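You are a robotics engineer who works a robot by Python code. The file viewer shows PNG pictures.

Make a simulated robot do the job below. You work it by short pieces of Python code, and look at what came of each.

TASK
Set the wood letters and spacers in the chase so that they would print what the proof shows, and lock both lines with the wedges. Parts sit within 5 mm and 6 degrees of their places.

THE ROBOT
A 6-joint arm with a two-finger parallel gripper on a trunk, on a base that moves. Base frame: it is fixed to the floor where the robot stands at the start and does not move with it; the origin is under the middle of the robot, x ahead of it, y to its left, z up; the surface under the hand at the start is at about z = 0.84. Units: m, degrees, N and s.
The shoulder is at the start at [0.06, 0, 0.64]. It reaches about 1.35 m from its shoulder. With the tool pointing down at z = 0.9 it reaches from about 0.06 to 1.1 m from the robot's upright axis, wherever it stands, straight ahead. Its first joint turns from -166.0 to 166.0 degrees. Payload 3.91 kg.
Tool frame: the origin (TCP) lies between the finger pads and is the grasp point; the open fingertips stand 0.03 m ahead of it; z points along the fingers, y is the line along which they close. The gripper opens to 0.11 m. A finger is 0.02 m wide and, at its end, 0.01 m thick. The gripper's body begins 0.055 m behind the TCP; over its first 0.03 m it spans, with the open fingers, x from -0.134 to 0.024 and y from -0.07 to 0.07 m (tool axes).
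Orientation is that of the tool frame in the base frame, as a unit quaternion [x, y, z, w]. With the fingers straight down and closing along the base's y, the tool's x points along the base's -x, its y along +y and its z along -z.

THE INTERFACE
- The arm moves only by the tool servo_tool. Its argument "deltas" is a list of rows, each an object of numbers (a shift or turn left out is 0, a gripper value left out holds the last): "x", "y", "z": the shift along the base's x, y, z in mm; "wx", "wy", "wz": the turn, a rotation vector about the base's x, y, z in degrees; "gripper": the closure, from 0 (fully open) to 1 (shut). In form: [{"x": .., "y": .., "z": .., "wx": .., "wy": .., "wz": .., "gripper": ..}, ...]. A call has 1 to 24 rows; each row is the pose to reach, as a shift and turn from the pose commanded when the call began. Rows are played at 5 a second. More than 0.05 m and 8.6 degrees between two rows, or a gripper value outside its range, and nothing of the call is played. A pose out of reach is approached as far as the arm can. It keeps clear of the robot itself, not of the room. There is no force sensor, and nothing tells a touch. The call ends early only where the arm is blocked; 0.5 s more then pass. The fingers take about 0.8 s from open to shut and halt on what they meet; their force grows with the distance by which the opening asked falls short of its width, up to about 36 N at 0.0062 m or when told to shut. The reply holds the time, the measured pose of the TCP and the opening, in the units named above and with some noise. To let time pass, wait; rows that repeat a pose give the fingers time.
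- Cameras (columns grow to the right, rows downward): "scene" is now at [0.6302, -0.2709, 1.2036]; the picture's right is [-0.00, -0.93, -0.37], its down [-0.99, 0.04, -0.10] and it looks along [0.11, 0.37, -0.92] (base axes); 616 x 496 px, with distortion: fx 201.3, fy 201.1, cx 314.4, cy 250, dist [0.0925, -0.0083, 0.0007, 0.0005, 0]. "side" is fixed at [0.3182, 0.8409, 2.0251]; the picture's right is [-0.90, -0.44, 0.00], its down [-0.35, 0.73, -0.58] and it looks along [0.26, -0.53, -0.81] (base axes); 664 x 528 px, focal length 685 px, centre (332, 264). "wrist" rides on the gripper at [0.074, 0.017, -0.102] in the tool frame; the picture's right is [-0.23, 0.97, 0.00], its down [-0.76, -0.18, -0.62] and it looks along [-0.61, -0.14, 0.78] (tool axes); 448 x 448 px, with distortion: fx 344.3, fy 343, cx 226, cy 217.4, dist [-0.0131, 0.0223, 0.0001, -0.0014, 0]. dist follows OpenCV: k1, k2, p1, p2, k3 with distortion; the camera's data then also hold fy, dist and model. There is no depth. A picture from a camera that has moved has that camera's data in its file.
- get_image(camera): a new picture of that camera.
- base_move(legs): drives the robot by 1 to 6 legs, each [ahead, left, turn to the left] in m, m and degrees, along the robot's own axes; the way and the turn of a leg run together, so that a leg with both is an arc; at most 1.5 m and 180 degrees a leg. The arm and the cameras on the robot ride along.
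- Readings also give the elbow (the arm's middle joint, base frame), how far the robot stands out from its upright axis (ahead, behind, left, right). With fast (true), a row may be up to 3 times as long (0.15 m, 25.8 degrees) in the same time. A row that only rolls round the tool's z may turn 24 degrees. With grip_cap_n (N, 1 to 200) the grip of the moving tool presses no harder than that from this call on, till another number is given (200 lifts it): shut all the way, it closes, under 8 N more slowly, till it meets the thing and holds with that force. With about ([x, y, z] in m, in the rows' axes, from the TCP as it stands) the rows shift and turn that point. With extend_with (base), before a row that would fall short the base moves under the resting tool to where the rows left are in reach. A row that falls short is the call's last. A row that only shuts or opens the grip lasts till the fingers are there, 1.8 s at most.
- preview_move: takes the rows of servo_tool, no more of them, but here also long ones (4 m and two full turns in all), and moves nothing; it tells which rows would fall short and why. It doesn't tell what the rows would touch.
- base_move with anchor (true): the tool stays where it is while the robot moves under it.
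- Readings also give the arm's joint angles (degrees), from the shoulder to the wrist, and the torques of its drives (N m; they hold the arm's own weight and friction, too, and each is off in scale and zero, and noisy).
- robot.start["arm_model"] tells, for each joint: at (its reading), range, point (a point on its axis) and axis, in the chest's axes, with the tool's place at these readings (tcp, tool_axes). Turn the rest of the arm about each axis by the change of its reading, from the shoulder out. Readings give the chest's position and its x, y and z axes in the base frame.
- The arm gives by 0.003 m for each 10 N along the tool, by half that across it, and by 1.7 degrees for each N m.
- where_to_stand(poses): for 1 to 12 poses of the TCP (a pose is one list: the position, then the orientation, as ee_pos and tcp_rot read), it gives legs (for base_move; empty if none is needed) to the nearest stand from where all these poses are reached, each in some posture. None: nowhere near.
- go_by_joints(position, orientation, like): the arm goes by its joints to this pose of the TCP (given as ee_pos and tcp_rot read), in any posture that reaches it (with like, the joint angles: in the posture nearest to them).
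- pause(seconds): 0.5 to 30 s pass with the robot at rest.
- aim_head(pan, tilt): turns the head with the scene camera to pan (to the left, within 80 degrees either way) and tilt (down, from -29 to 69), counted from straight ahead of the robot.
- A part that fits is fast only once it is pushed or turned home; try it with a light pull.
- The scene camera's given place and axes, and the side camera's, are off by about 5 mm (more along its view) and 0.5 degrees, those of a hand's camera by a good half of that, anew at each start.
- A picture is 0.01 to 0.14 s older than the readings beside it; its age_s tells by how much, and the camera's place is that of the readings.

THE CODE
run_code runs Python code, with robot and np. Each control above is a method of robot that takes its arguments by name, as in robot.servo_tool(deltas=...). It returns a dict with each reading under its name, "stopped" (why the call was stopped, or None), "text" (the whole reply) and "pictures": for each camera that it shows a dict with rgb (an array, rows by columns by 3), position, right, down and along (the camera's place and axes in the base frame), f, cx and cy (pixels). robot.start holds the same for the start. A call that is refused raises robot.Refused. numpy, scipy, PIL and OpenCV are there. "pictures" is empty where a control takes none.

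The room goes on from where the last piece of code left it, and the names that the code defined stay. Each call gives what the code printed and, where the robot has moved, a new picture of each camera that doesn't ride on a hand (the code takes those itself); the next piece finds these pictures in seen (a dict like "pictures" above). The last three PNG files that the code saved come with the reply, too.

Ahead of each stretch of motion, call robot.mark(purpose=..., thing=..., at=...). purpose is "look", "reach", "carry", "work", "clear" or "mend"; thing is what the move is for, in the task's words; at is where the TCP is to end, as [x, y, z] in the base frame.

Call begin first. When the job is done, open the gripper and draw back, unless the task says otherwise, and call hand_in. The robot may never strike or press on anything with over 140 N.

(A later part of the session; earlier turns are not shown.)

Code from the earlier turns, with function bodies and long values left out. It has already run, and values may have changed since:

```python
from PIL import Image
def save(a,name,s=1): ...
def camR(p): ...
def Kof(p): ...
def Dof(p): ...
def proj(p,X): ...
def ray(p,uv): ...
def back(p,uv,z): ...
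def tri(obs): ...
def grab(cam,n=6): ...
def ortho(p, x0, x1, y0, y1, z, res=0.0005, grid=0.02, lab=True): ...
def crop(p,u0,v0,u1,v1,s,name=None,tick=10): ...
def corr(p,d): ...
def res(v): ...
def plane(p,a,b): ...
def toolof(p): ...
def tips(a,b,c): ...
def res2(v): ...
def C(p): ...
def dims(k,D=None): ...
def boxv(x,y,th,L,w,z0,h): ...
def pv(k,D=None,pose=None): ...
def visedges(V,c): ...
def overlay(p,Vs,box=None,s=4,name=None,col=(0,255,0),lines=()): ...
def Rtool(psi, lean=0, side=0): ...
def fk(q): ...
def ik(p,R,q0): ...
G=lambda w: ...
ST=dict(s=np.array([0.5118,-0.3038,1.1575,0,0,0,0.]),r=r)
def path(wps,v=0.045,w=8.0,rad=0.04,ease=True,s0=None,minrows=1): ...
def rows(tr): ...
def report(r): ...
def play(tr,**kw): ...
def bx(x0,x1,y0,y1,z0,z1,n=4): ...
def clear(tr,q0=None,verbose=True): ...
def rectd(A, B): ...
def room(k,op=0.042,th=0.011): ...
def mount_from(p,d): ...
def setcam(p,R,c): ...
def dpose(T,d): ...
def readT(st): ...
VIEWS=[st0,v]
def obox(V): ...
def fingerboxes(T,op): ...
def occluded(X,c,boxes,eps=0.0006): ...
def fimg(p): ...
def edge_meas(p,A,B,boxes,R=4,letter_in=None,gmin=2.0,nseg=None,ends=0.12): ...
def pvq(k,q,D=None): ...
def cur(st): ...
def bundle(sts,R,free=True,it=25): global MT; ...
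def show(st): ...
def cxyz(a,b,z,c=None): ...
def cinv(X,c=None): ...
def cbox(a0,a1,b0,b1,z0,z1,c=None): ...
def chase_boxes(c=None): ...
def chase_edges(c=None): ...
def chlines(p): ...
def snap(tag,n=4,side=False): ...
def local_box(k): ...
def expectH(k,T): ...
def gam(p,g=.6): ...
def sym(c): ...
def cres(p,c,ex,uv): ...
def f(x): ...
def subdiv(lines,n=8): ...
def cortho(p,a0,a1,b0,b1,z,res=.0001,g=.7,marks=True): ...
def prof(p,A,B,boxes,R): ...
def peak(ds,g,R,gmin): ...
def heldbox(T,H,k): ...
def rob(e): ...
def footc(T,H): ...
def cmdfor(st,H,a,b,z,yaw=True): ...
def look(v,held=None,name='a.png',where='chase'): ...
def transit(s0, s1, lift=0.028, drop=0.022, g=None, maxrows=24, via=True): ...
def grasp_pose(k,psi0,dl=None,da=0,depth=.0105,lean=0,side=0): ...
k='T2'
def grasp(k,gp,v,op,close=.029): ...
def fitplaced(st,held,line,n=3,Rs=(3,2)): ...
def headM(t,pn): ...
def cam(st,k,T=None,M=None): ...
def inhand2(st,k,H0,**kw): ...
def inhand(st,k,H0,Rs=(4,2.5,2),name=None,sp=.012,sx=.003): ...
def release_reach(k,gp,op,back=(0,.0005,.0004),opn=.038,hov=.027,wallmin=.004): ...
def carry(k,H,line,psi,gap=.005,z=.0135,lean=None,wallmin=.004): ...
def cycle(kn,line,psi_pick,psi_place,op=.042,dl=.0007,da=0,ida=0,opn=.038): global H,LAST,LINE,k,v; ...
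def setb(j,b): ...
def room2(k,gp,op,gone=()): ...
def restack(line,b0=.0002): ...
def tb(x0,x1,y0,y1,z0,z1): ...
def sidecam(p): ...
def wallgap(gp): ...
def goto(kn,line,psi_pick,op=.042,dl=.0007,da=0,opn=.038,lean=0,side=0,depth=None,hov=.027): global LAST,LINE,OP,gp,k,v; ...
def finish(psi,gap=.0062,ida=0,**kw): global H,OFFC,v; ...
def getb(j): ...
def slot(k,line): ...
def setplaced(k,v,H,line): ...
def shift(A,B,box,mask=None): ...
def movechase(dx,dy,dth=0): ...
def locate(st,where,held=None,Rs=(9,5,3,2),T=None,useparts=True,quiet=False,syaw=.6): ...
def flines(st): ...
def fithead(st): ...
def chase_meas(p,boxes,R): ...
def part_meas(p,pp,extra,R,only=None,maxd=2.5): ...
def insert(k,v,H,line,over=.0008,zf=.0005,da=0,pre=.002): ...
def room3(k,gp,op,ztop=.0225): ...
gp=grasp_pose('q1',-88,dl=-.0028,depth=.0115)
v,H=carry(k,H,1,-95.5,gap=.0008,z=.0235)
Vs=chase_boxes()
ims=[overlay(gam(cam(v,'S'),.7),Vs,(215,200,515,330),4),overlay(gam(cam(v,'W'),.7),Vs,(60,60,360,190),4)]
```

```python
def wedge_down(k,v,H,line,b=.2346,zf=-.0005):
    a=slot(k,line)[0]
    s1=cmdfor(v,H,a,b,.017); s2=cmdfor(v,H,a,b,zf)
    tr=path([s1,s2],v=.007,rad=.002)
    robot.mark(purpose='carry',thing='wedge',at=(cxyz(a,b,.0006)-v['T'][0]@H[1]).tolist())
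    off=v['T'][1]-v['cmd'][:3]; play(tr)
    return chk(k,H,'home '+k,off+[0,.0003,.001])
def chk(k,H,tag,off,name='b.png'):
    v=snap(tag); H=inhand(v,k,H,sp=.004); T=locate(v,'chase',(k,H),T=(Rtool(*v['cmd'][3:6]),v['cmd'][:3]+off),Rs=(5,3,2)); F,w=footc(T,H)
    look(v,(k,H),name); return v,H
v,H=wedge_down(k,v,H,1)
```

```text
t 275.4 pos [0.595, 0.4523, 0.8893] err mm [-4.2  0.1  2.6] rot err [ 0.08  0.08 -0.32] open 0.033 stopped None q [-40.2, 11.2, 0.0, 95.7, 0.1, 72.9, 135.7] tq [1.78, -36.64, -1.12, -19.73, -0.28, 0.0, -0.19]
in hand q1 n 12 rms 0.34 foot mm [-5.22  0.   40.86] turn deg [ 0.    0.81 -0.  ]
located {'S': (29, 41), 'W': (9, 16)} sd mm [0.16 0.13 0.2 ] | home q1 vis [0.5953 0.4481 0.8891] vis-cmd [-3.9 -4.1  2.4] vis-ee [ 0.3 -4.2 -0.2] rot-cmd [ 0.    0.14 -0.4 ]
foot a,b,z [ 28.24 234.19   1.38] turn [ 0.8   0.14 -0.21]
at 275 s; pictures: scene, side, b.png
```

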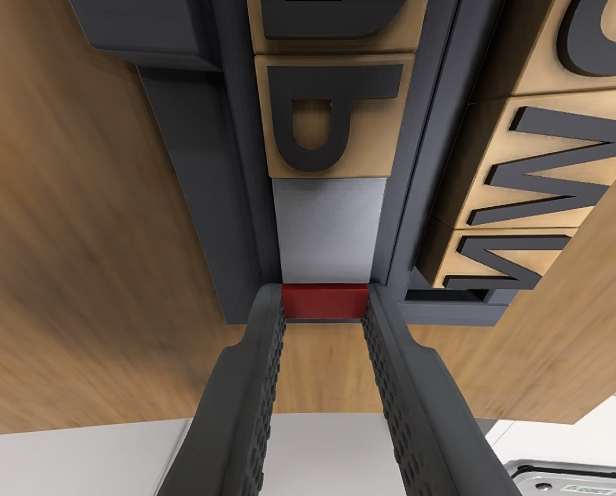

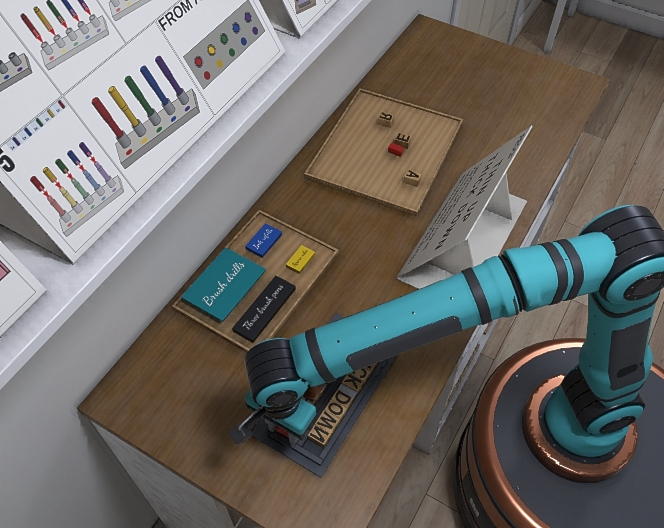

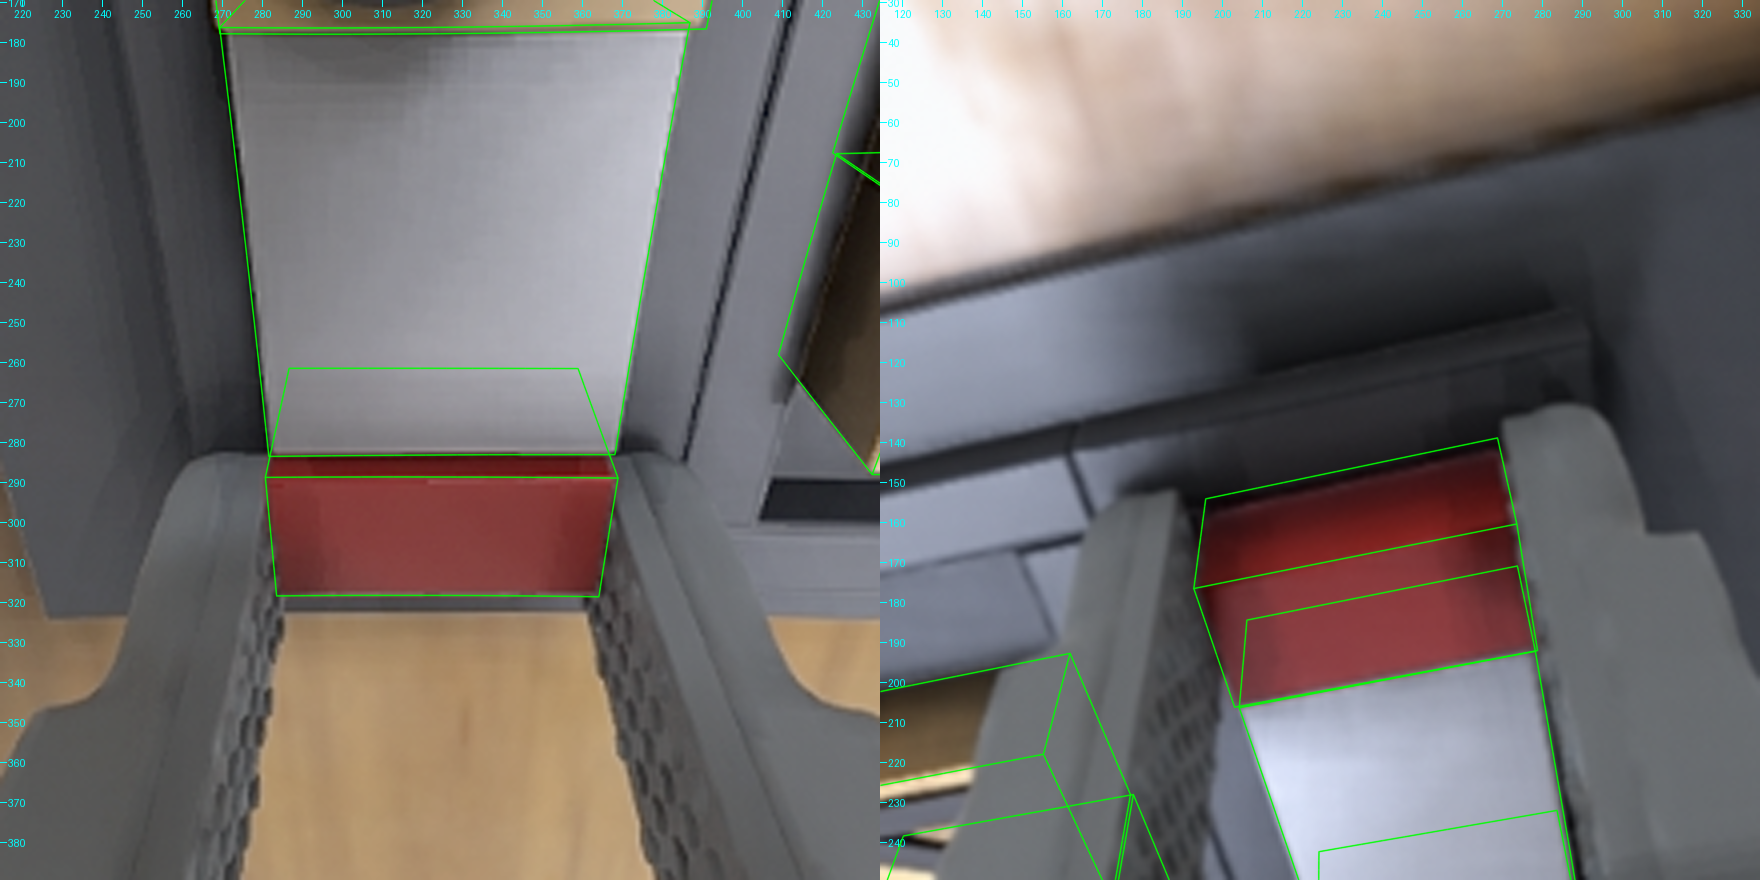

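```python
vh=v; s_home=cmdfor(v,H,.028,.2348,.0006,yaw=False)
sp=s_home.copy(); sp[2]-=.0055
robot.mark(purpose='work',thing='wedge',at=(cxyz(.0278,.2348,.0006)-v['T'][0]@H[1]).tolist())
off=v['T'][1]-v['cmd'][:3]
play(np.linspace(ST['s'],sp,4)[1:]) if False else None
ETOL=12
play(np.linspace(ST['s'],sp,4)[1:])
v,H=chk(k,H,'press '+k,off+[0,0,.0055])
```

```text
t 276.1 pos [0.5968, 0.4534, 0.8893] err mm [-2.2  0.5  8.9] rot err [ 0.08 -0.08 -0.24] open 0.033 stopped None q [-40.3, 11.4, 0.0, 95.7, 0.0, 72.8, 135.7] tq [2.91, -28.6, -1.37, -13.24, -1.03, 0.11, -0.32]
in hand q1 n 12 rms 0.32 foot mm [-5.2   0.   40.83] turn deg [ 0.    0.85 -0.01]
located {'S': (30, 39), 'W': (11, 16)} sd mm [0.16 0.12 0.2 ] | press q1 vis [0.5952 0.4496 0.8881] vis-cmd [-3.8 -3.3  7.7] vis-ee [-1.6 -3.8 -1.2] rot-cmd [ 0.    0.02 -0.3 ]
foot a,b,z [ 28.04 235.66   0.42] turn [ 0.85  0.02 -0.12]
at 276 s; pictures: scene, side, b.png
```

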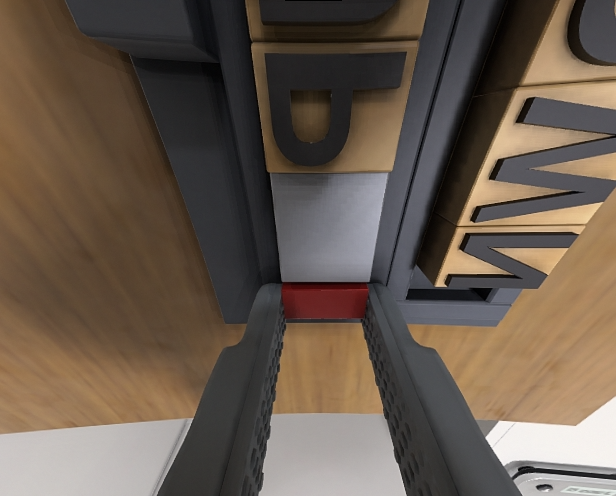

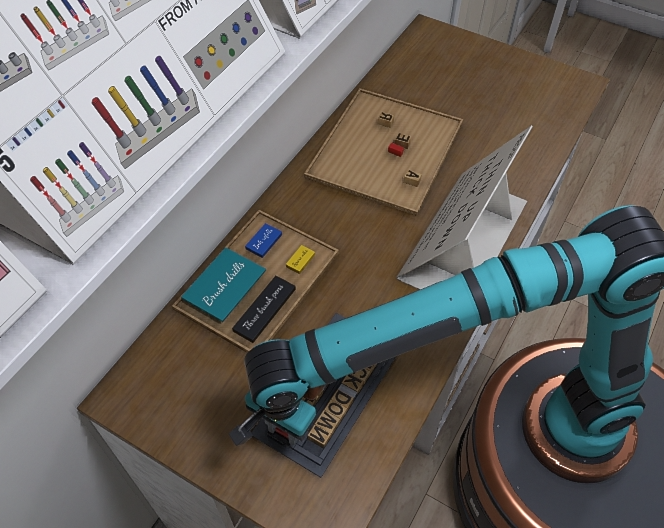

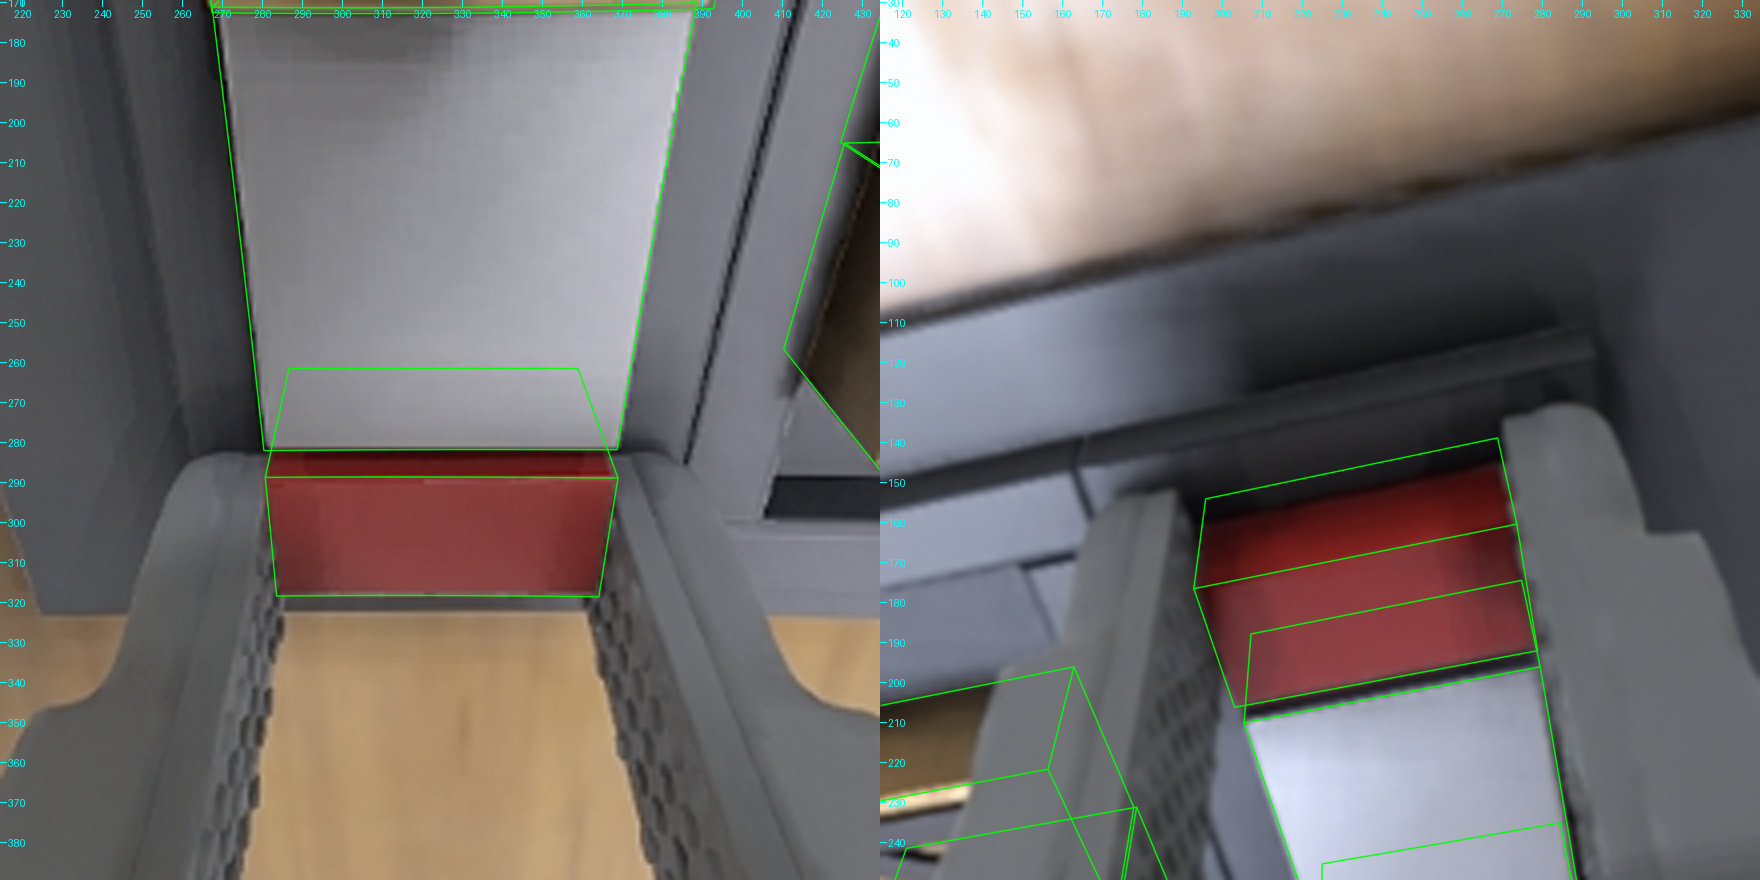

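```python
su=s_home.copy(); su[2]+=.0035
robot.mark(purpose='work',thing='wedge',at=(cxyz(.0278,.2355,.003)-v['T'][0]@H[1]).tolist())
play(np.linspace(ST['s'],su,4)[1:])
v,H=chk(k,H,'pull '+k,off)
```

```text
t 277.2 pos [0.5957, 0.4538, 0.8916] err mm [-3.3  0.9  2.2] rot err [-0.07  0.25  0.17] open 0.033 stopped None q [-40.3, 11.3, 0.0, 95.4, 0.1, 73.3, 135.3] tq [0.58, -36.62, -1.05, -20.42, -0.35, 0.13, -0.1]
in hand q1 n 12 rms 0.49 foot mm [-5.14  0.   41.13] turn deg [-0.    0.85 -0.  ]
located {'S': (32, 40), 'W': (10, 15)} sd mm [0.17 0.14 0.2 ] | pull q1 vis [0.5954 0.4493 0.8917] vis-cmd [-3.6 -3.6  2.2] vis-ee [-0.3 -4.5  0.1] rot-cmd [-0.06  0.29  0.11]
foot a,b,z [ 28.16 235.39   3.67] turn [0.77 0.29 0.29]
at 277 s; pictures: scene, side, b.png
```

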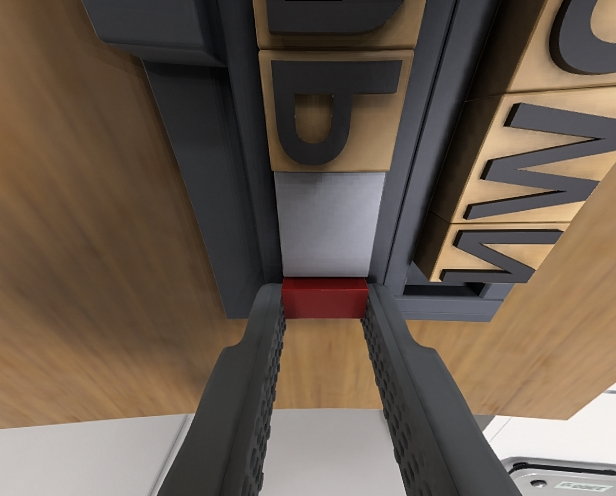

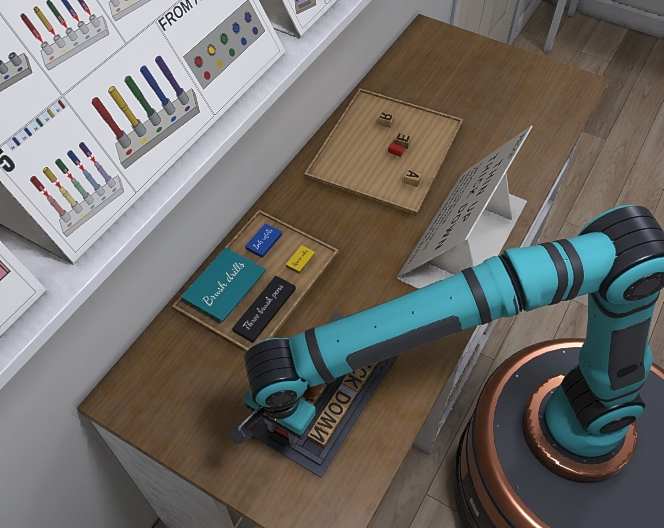

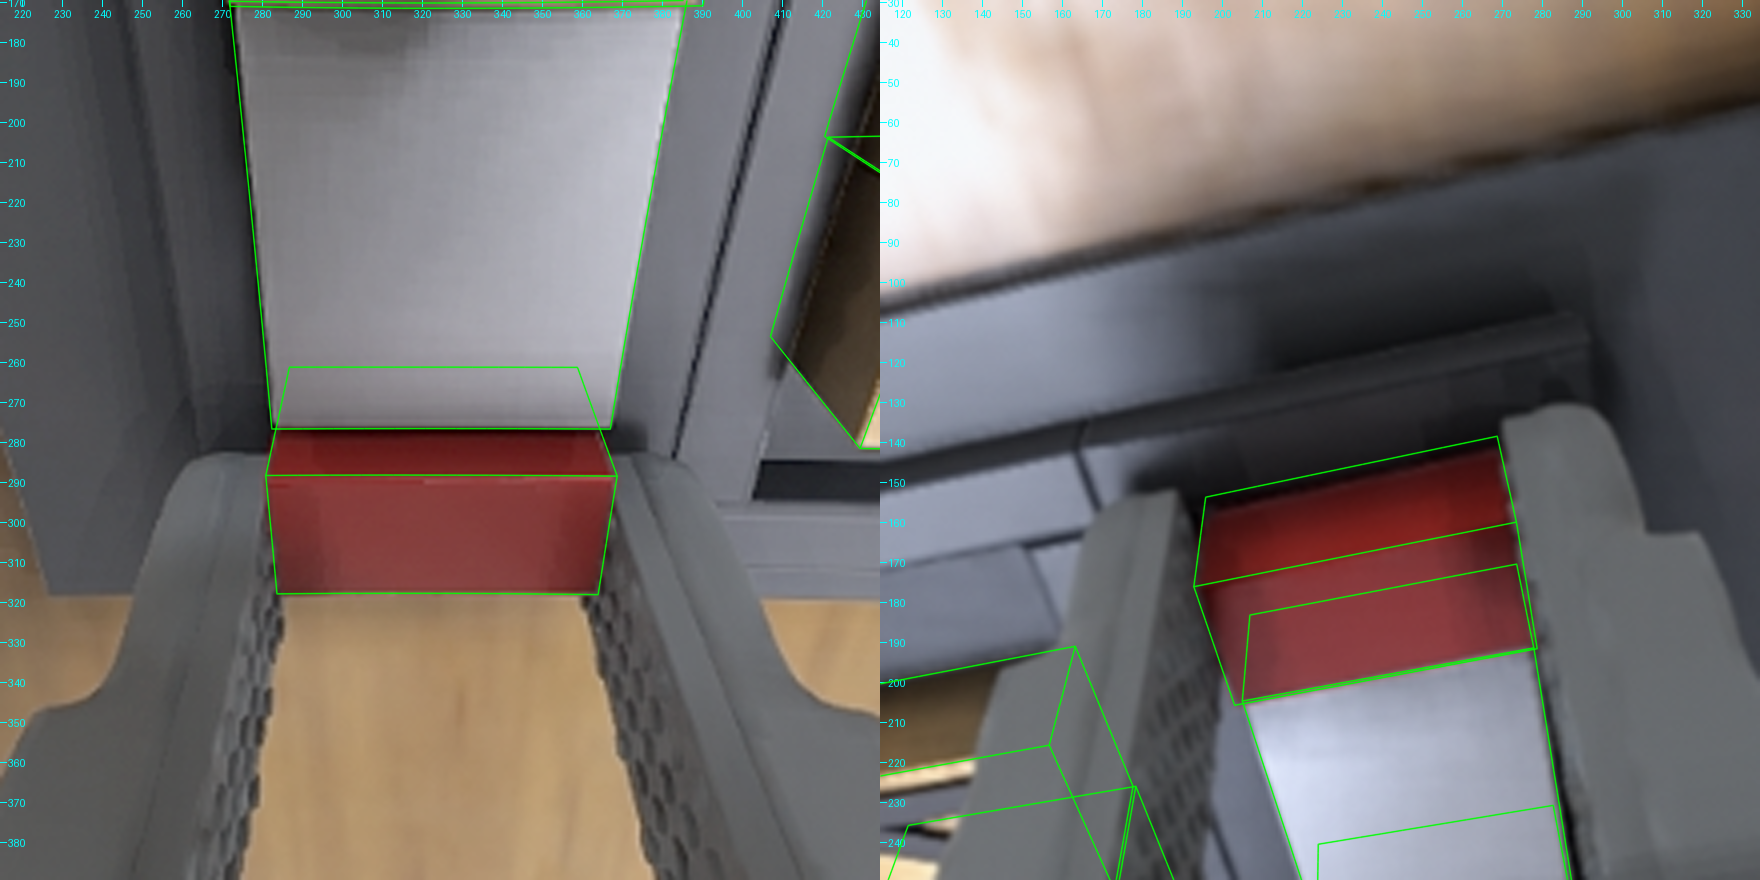

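```python
ETOL=18
sp=s_home.copy(); sp[2]-=.012
robot.mark(purpose='work',thing='wedge',at=(cxyz(.0278,.2355,.0005)-v['T'][0]@H[1]).tolist())
play(np.linspace(ST['s'],sp,5)[1:])
v,H=chk(k,H,'press2 '+k,off+[0,0,.012])
```

```text
t 278.2 pos [0.5965, 0.4532, 0.8879] err mm [-2.5  0.3 14. ] rot err [0.   0.   0.17] open 0.033 stopped None q [-40.3, 11.5, 0.0, 95.6, 0.0, 72.7, 135.4] tq [1.79, -18.15, -1.26, -7.54, -0.69, -0.08, -0.14]
in hand q1 n 12 rms 0.31 foot mm [-5.2   0.   40.85] turn deg [ 0.    0.89 -0.01]
located {'S': (28, 41), 'W': (11, 17)} sd mm [0.15 0.12 0.19] | press2 q1 vis [0.5954 0.4495 0.8876] vis-cmd [-3.7 -3.4 13.7] vis-ee [-1.1 -3.7 -0.3] rot-cmd [-0.01  0.04  0.06]
foot a,b,z [ 28.26 235.54  -0.13] turn [0.88 0.05 0.25]
at 278 s; pictures: scene, side, b.png
```

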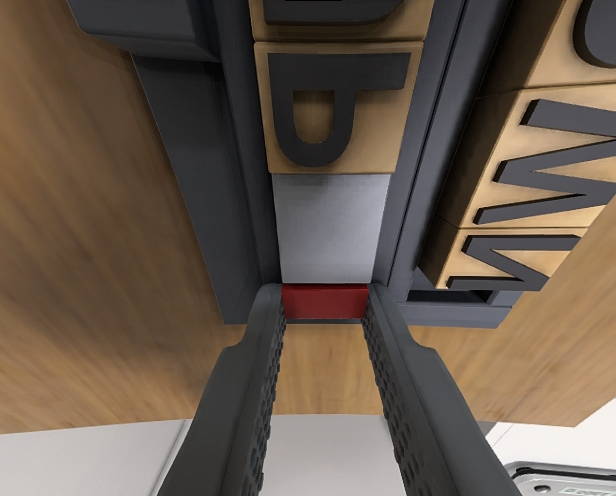

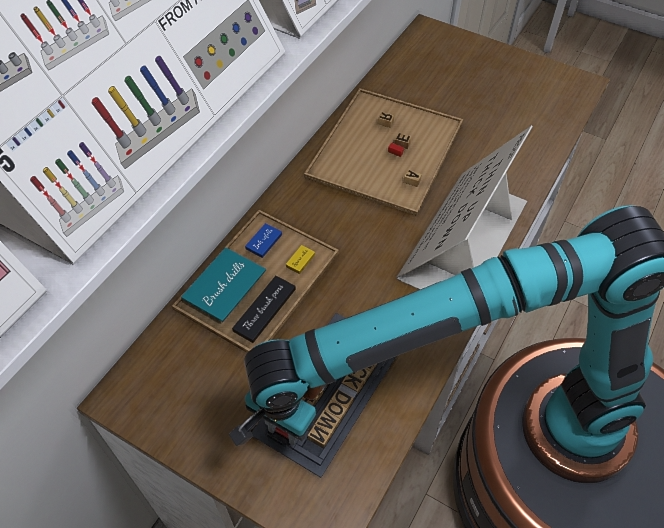

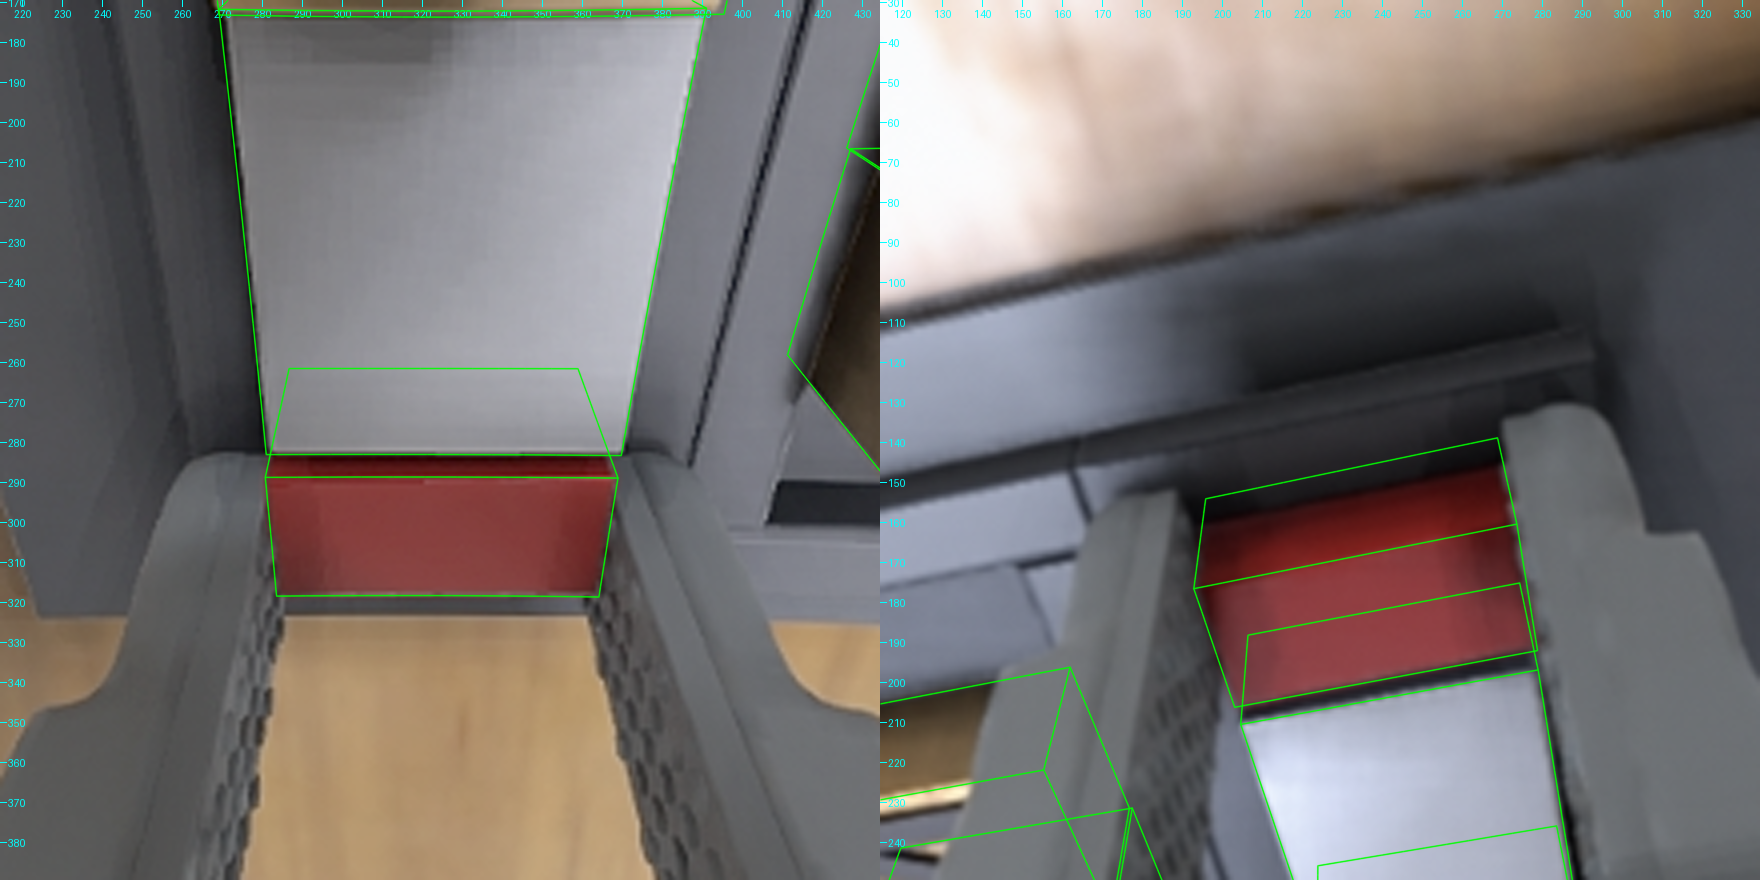

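```python
su=s_home.copy(); su[2]-=.0008
robot.mark(purpose='clear',thing='wedge',at=(cxyz(.0278,.2355,.0005)-v['T'][0]@H[1]).tolist())
play(np.linspace(ST['s'],su,3)[1:])
ETOL=7.5
try:
    goto('q2',2,-95,op=.044,dl=-.002,opn=.040,depth=.0115)
except AssertionError:
    import traceback; traceback.print_exc(); v=VIEWS[-1]
print(v['tag'],(v['T'][1]-gp[:3])*1e3)
```

```text
t 278.9 pos [0.5966, 0.4533, 0.8881] err mm [-2.4  0.4  3. ] rot err [0.01 0.16 0.17] open 0.033 stopped None q [-40.3, 11.5, 0.0, 95.6, 0.1, 73.0, 135.4] tq [0.96, -33.57, -0.72, -17.31, -0.17, -0.18, -0.16]
line 1 [('w2', np.float64(19.8)), ('T2', np.float64(51.4)), ('H1', np.float64(75.1)), ('I1', np.float64(93.7)), ('N1', np.float64(112.4)), ('n1', np.float64(131.1)), ('U', np.float64(149.8)), ('P', np.float64(173.5)), ('w1', np.float64(205.0)), ('q1', np.float64(235.5))]
q2 [(12.2, 'E', 5.2), (17.7, 'E', 5.2)] [  0.6883  -0.2848   0.8906 -94.3705   0.       0.    ]
19 rows {'wall body': 0.137, 'card hand': 0.102, 'low': 0.035, 'wall head': 0.159, 'wall cam': 0.162, 'wall neck': 0.157, 'wall fing': 0.153, 'card fing': 0.082, 'card arm': 0.086, 'wall wrist': 0.135} j7 70.0 135.0 j5 0.0 0.0 j6 75.0 78.0
t 279.9 pos [0.5954, 0.4542, 0.8862] err mm [-3.7  0.9  0.7] rot err [0.01 0.16 0.17] open 0.04 stopped None q [-40.3, 11.4, 0.0, 95.8, 0.1, 72.9, 135.4] tq [0.97, -36.8, -0.57, -20.26, -0.13, 0.22, -0.2]
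t 284.9 pos [0.6877, -0.2866, 0.9168] err mm [-3.6 -1.8  1. ] rot err [-0.08  0.08 -0.25] open 0.0439 stopped None q [24.5, 9.7, 0.0, 94.7, -0.1, 75.6, 70.1] tq [-0.51, -36.23, -0.68, -20.53, -0.2, -0.05, 0.0]
located {'S': (30, 34), 'W': (31, 33)} sd mm [0.18 0.15 0.15] | hover q2 vis [ 0.6877 -0.2876  0.9176] vis-cmd [-3.5 -2.8  1.8] vis-ee [ 0.  -1.   0.8] rot-cmd [-0.21  0.32 -0.11]
hover q2 [-0.5458 -2.7523 27.0019]
at 285 s; pictures: scene, side, c.png
```

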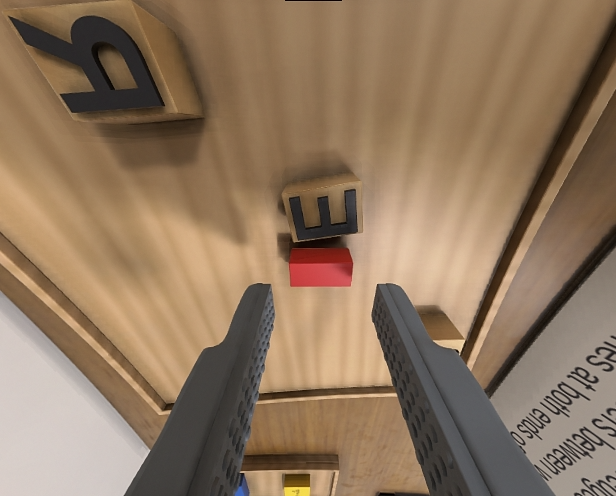

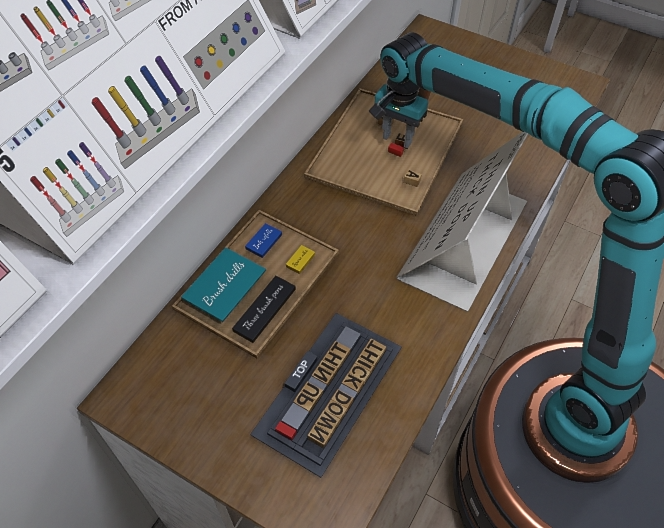

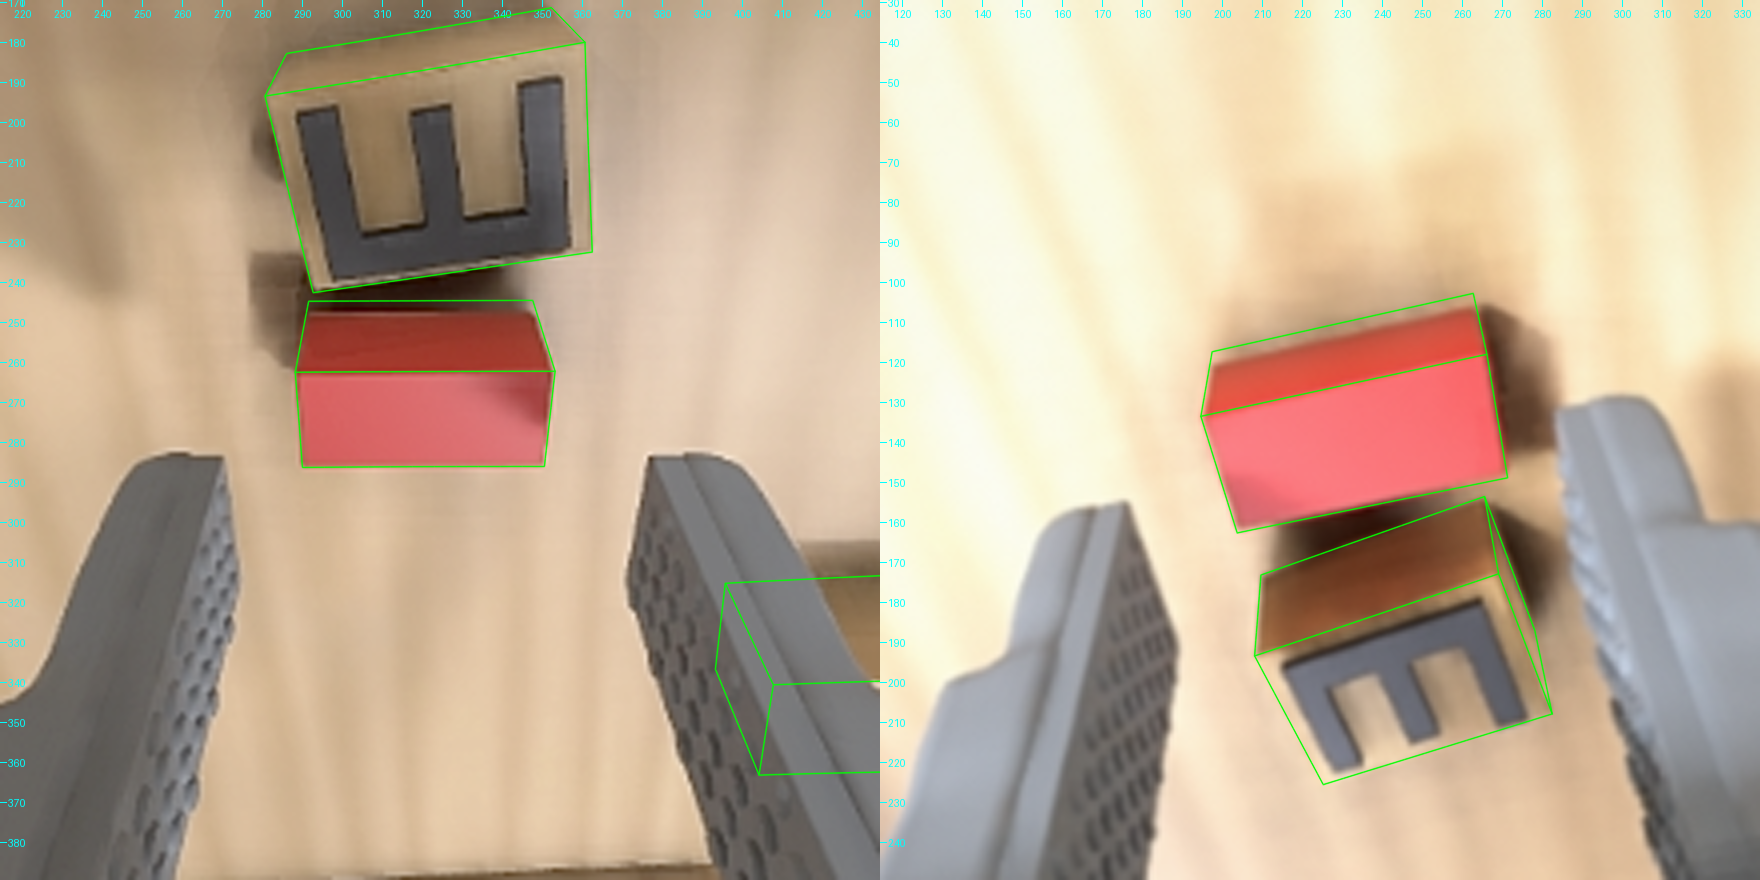

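```python
v,H=grasp(k,gp,v,OP); assert .031<v['open']<.035
OFFC=np.array([-.0035,-.0033,.001])
v,H=carry(k,H,2,-95.5,gap=.0010,z=.0255)
```

```text
t 286.9 pos [0.6893, -0.2823, 0.8902] err mm [-2.5 -0.2  1.4] rot err [0.01 0.16 0.04] open 0.0329 stopped None q [24.2, 10.0, 0.0, 97.2, 0.0, 72.7, 70.0] tq [0.17, -34.88, -0.74, -19.15, -0.08, -0.32, -0.28]
in hand q2 n 12 rms 0.44 foot mm [-2.89  0.   41.86] turn deg [-0.   -0.25 -0.01]
20 rows {'wall body': 0.136, 'card hand': 0.095, 'low': 0.037, 'wall head': 0.158, 'wall cam': 0.161, 'wall neck': 0.156, 'wall fing': 0.153, 'card fing': 0.077, 'card arm': 0.083, 'wall wrist': 0.135} j7 70.0 139.0 j5 0.0 0.0 j6 74.0 78.0
t 292.0 pos [0.5381, 0.4586, 0.9138] err mm [-4.7  2.9  0.6] rot err [0.   0.   0.03] open 0.0329 stopped None q [-43.8, 7.0, 0.0, 98.3, 0.0, 74.4, 139.2] tq [0.71, -32.54, -0.55, -20.2, -0.25, -0.03, -0.12]
in hand q2 n 12 rms 0.48 foot mm [-3.05  0.   42.07] turn deg [-0.    0.04 -0.  ]
located {'S': (46, 57), 'W': (12, 20)} sd mm [0.22 0.19 0.25] | hover chase q2 vis [0.5374 0.4541 0.9142] vis-cmd [-5.4 -1.5  1. ] vis-ee [-0.7 -4.5  0.4] rot-cmd [-0.1  -0.11 -0.05]
foot a,b,z [-29.77 236.77  25.25] turn [-0.05 -0.12 -0.06]
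slot [-27.8  234.42]
at 292 s; pictures: scene, side, a.png, c.png
```

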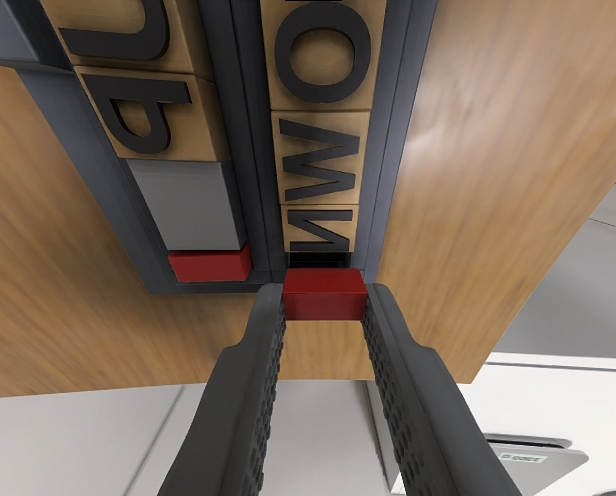

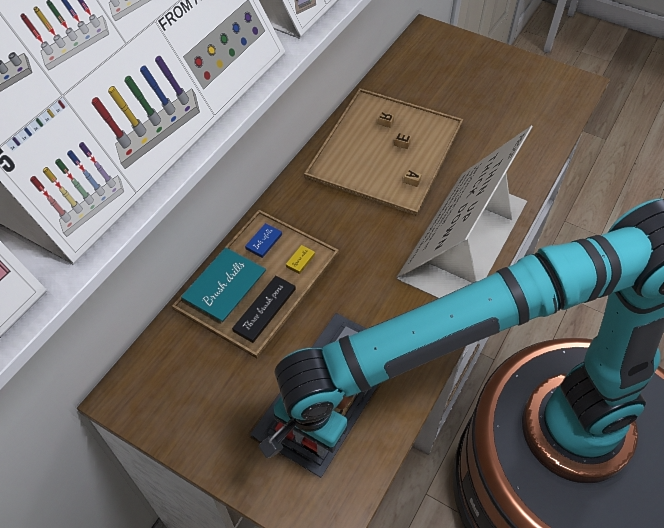

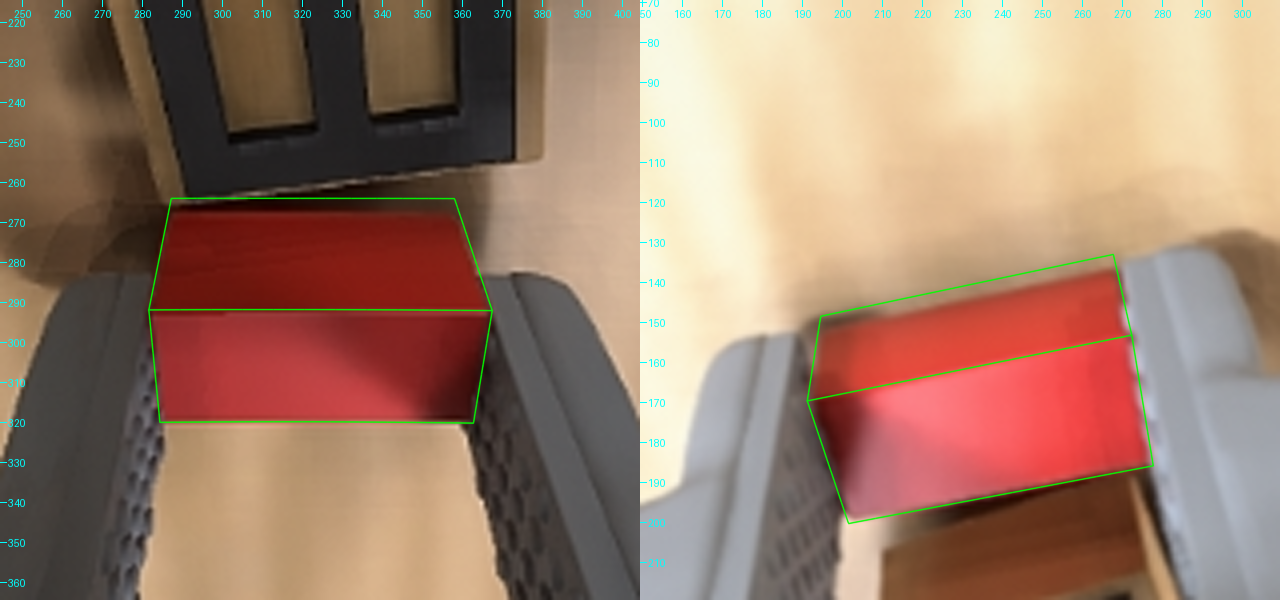

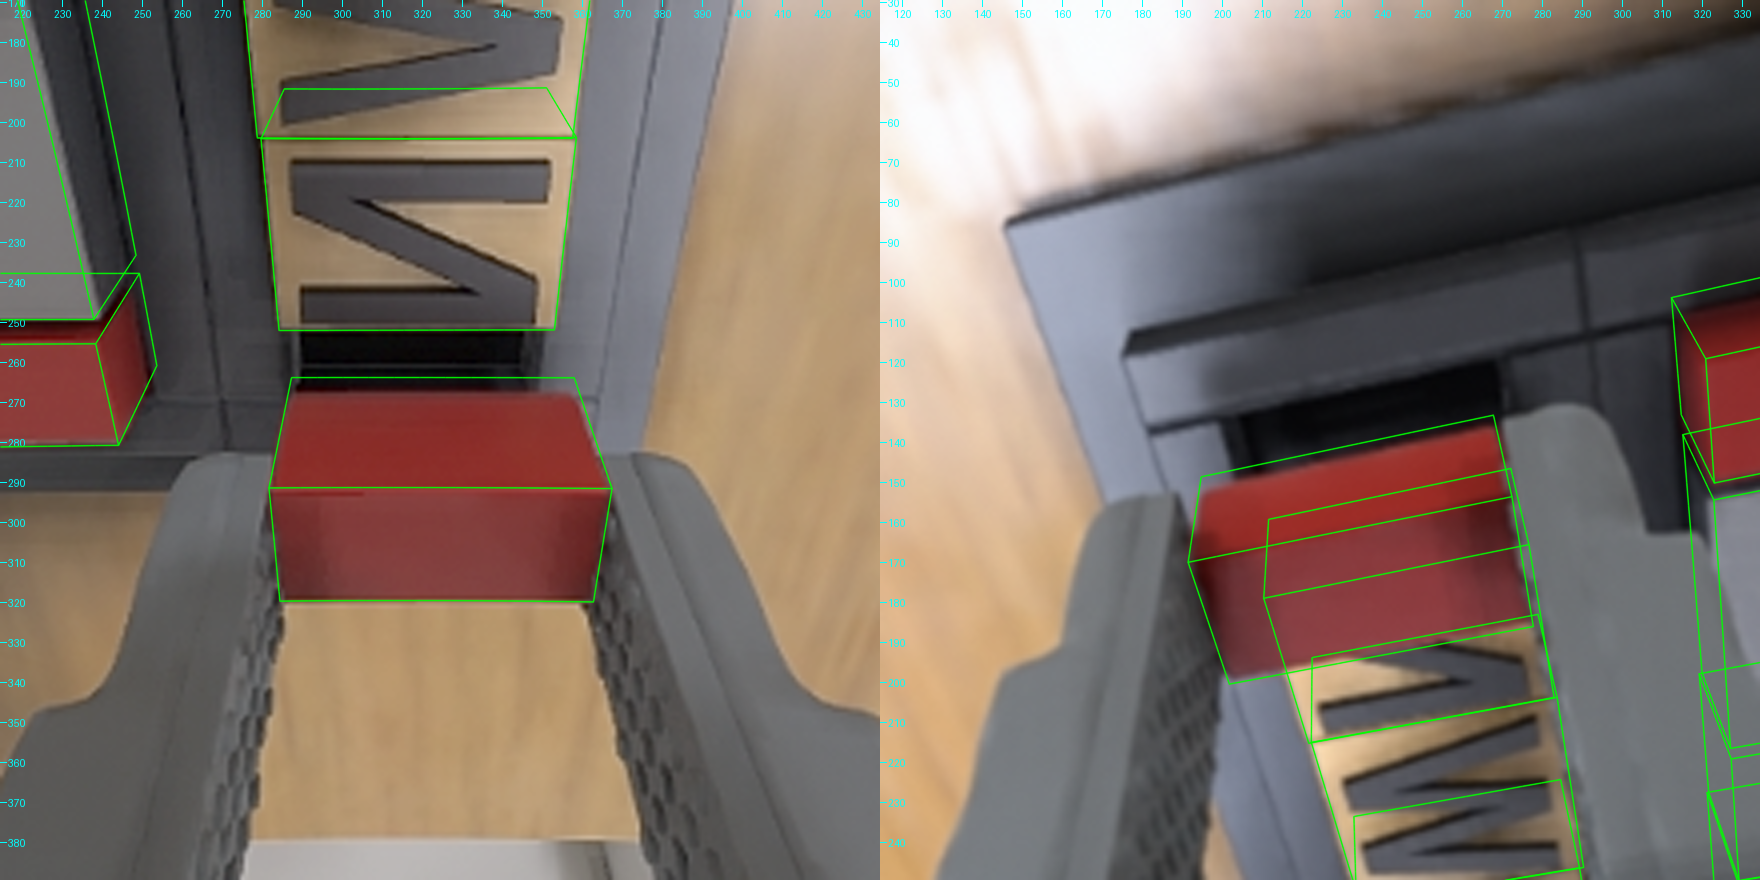

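```python
a_,b_=-.0282,.2350
s1=cmdfor(v,H,a_,b_,.018); s2=cmdfor(v,H,a_,b_,-.0005)
tr=path([s1,s2],v=.007,rad=.002)
robot.mark(purpose='carry',thing='wedge',at=(cxyz(-.0278,b_,.0006)-v['T'][0]@H[1]).tolist())
off=v['T'][1]-v['cmd'][:3]; play(tr)
v,H=chk(k,H,'home '+k,off+[.0005,-.0005,.001])
```

```text
t 293.4 pos [0.5401, 0.4555, 0.8888] err mm [-4.1  1.7  1.3] rot err [ 0.09  0.24 -0.03] open 0.0329 stopped None q [-43.4, 7.5, 0.0, 100.4, 0.2, 71.9, 138.8] tq [1.97, -31.36, -0.89, -19.68, -0.59, -0.41, -0.17]
in hand q2 n 12 rms 0.62 foot mm [-2.93  0.   42.21] turn deg [ 0.    0.03 -0.  ]
located {'S': (33, 40), 'W': (8, 17)} sd mm [0.19 0.12 0.2 ] | home q2 vis [0.5396 0.4503 0.8895] vis-cmd [-4.6 -3.4  2. ] vis-ee [-0.5 -5.2  0.7] rot-cmd [ 0.11  0.17 -0.1 ]
foot a,b,z [-27.45 233.44   0.38] turn [ 0.12  0.18 -0.05]
at 293 s; pictures: scene, side, b.png
```

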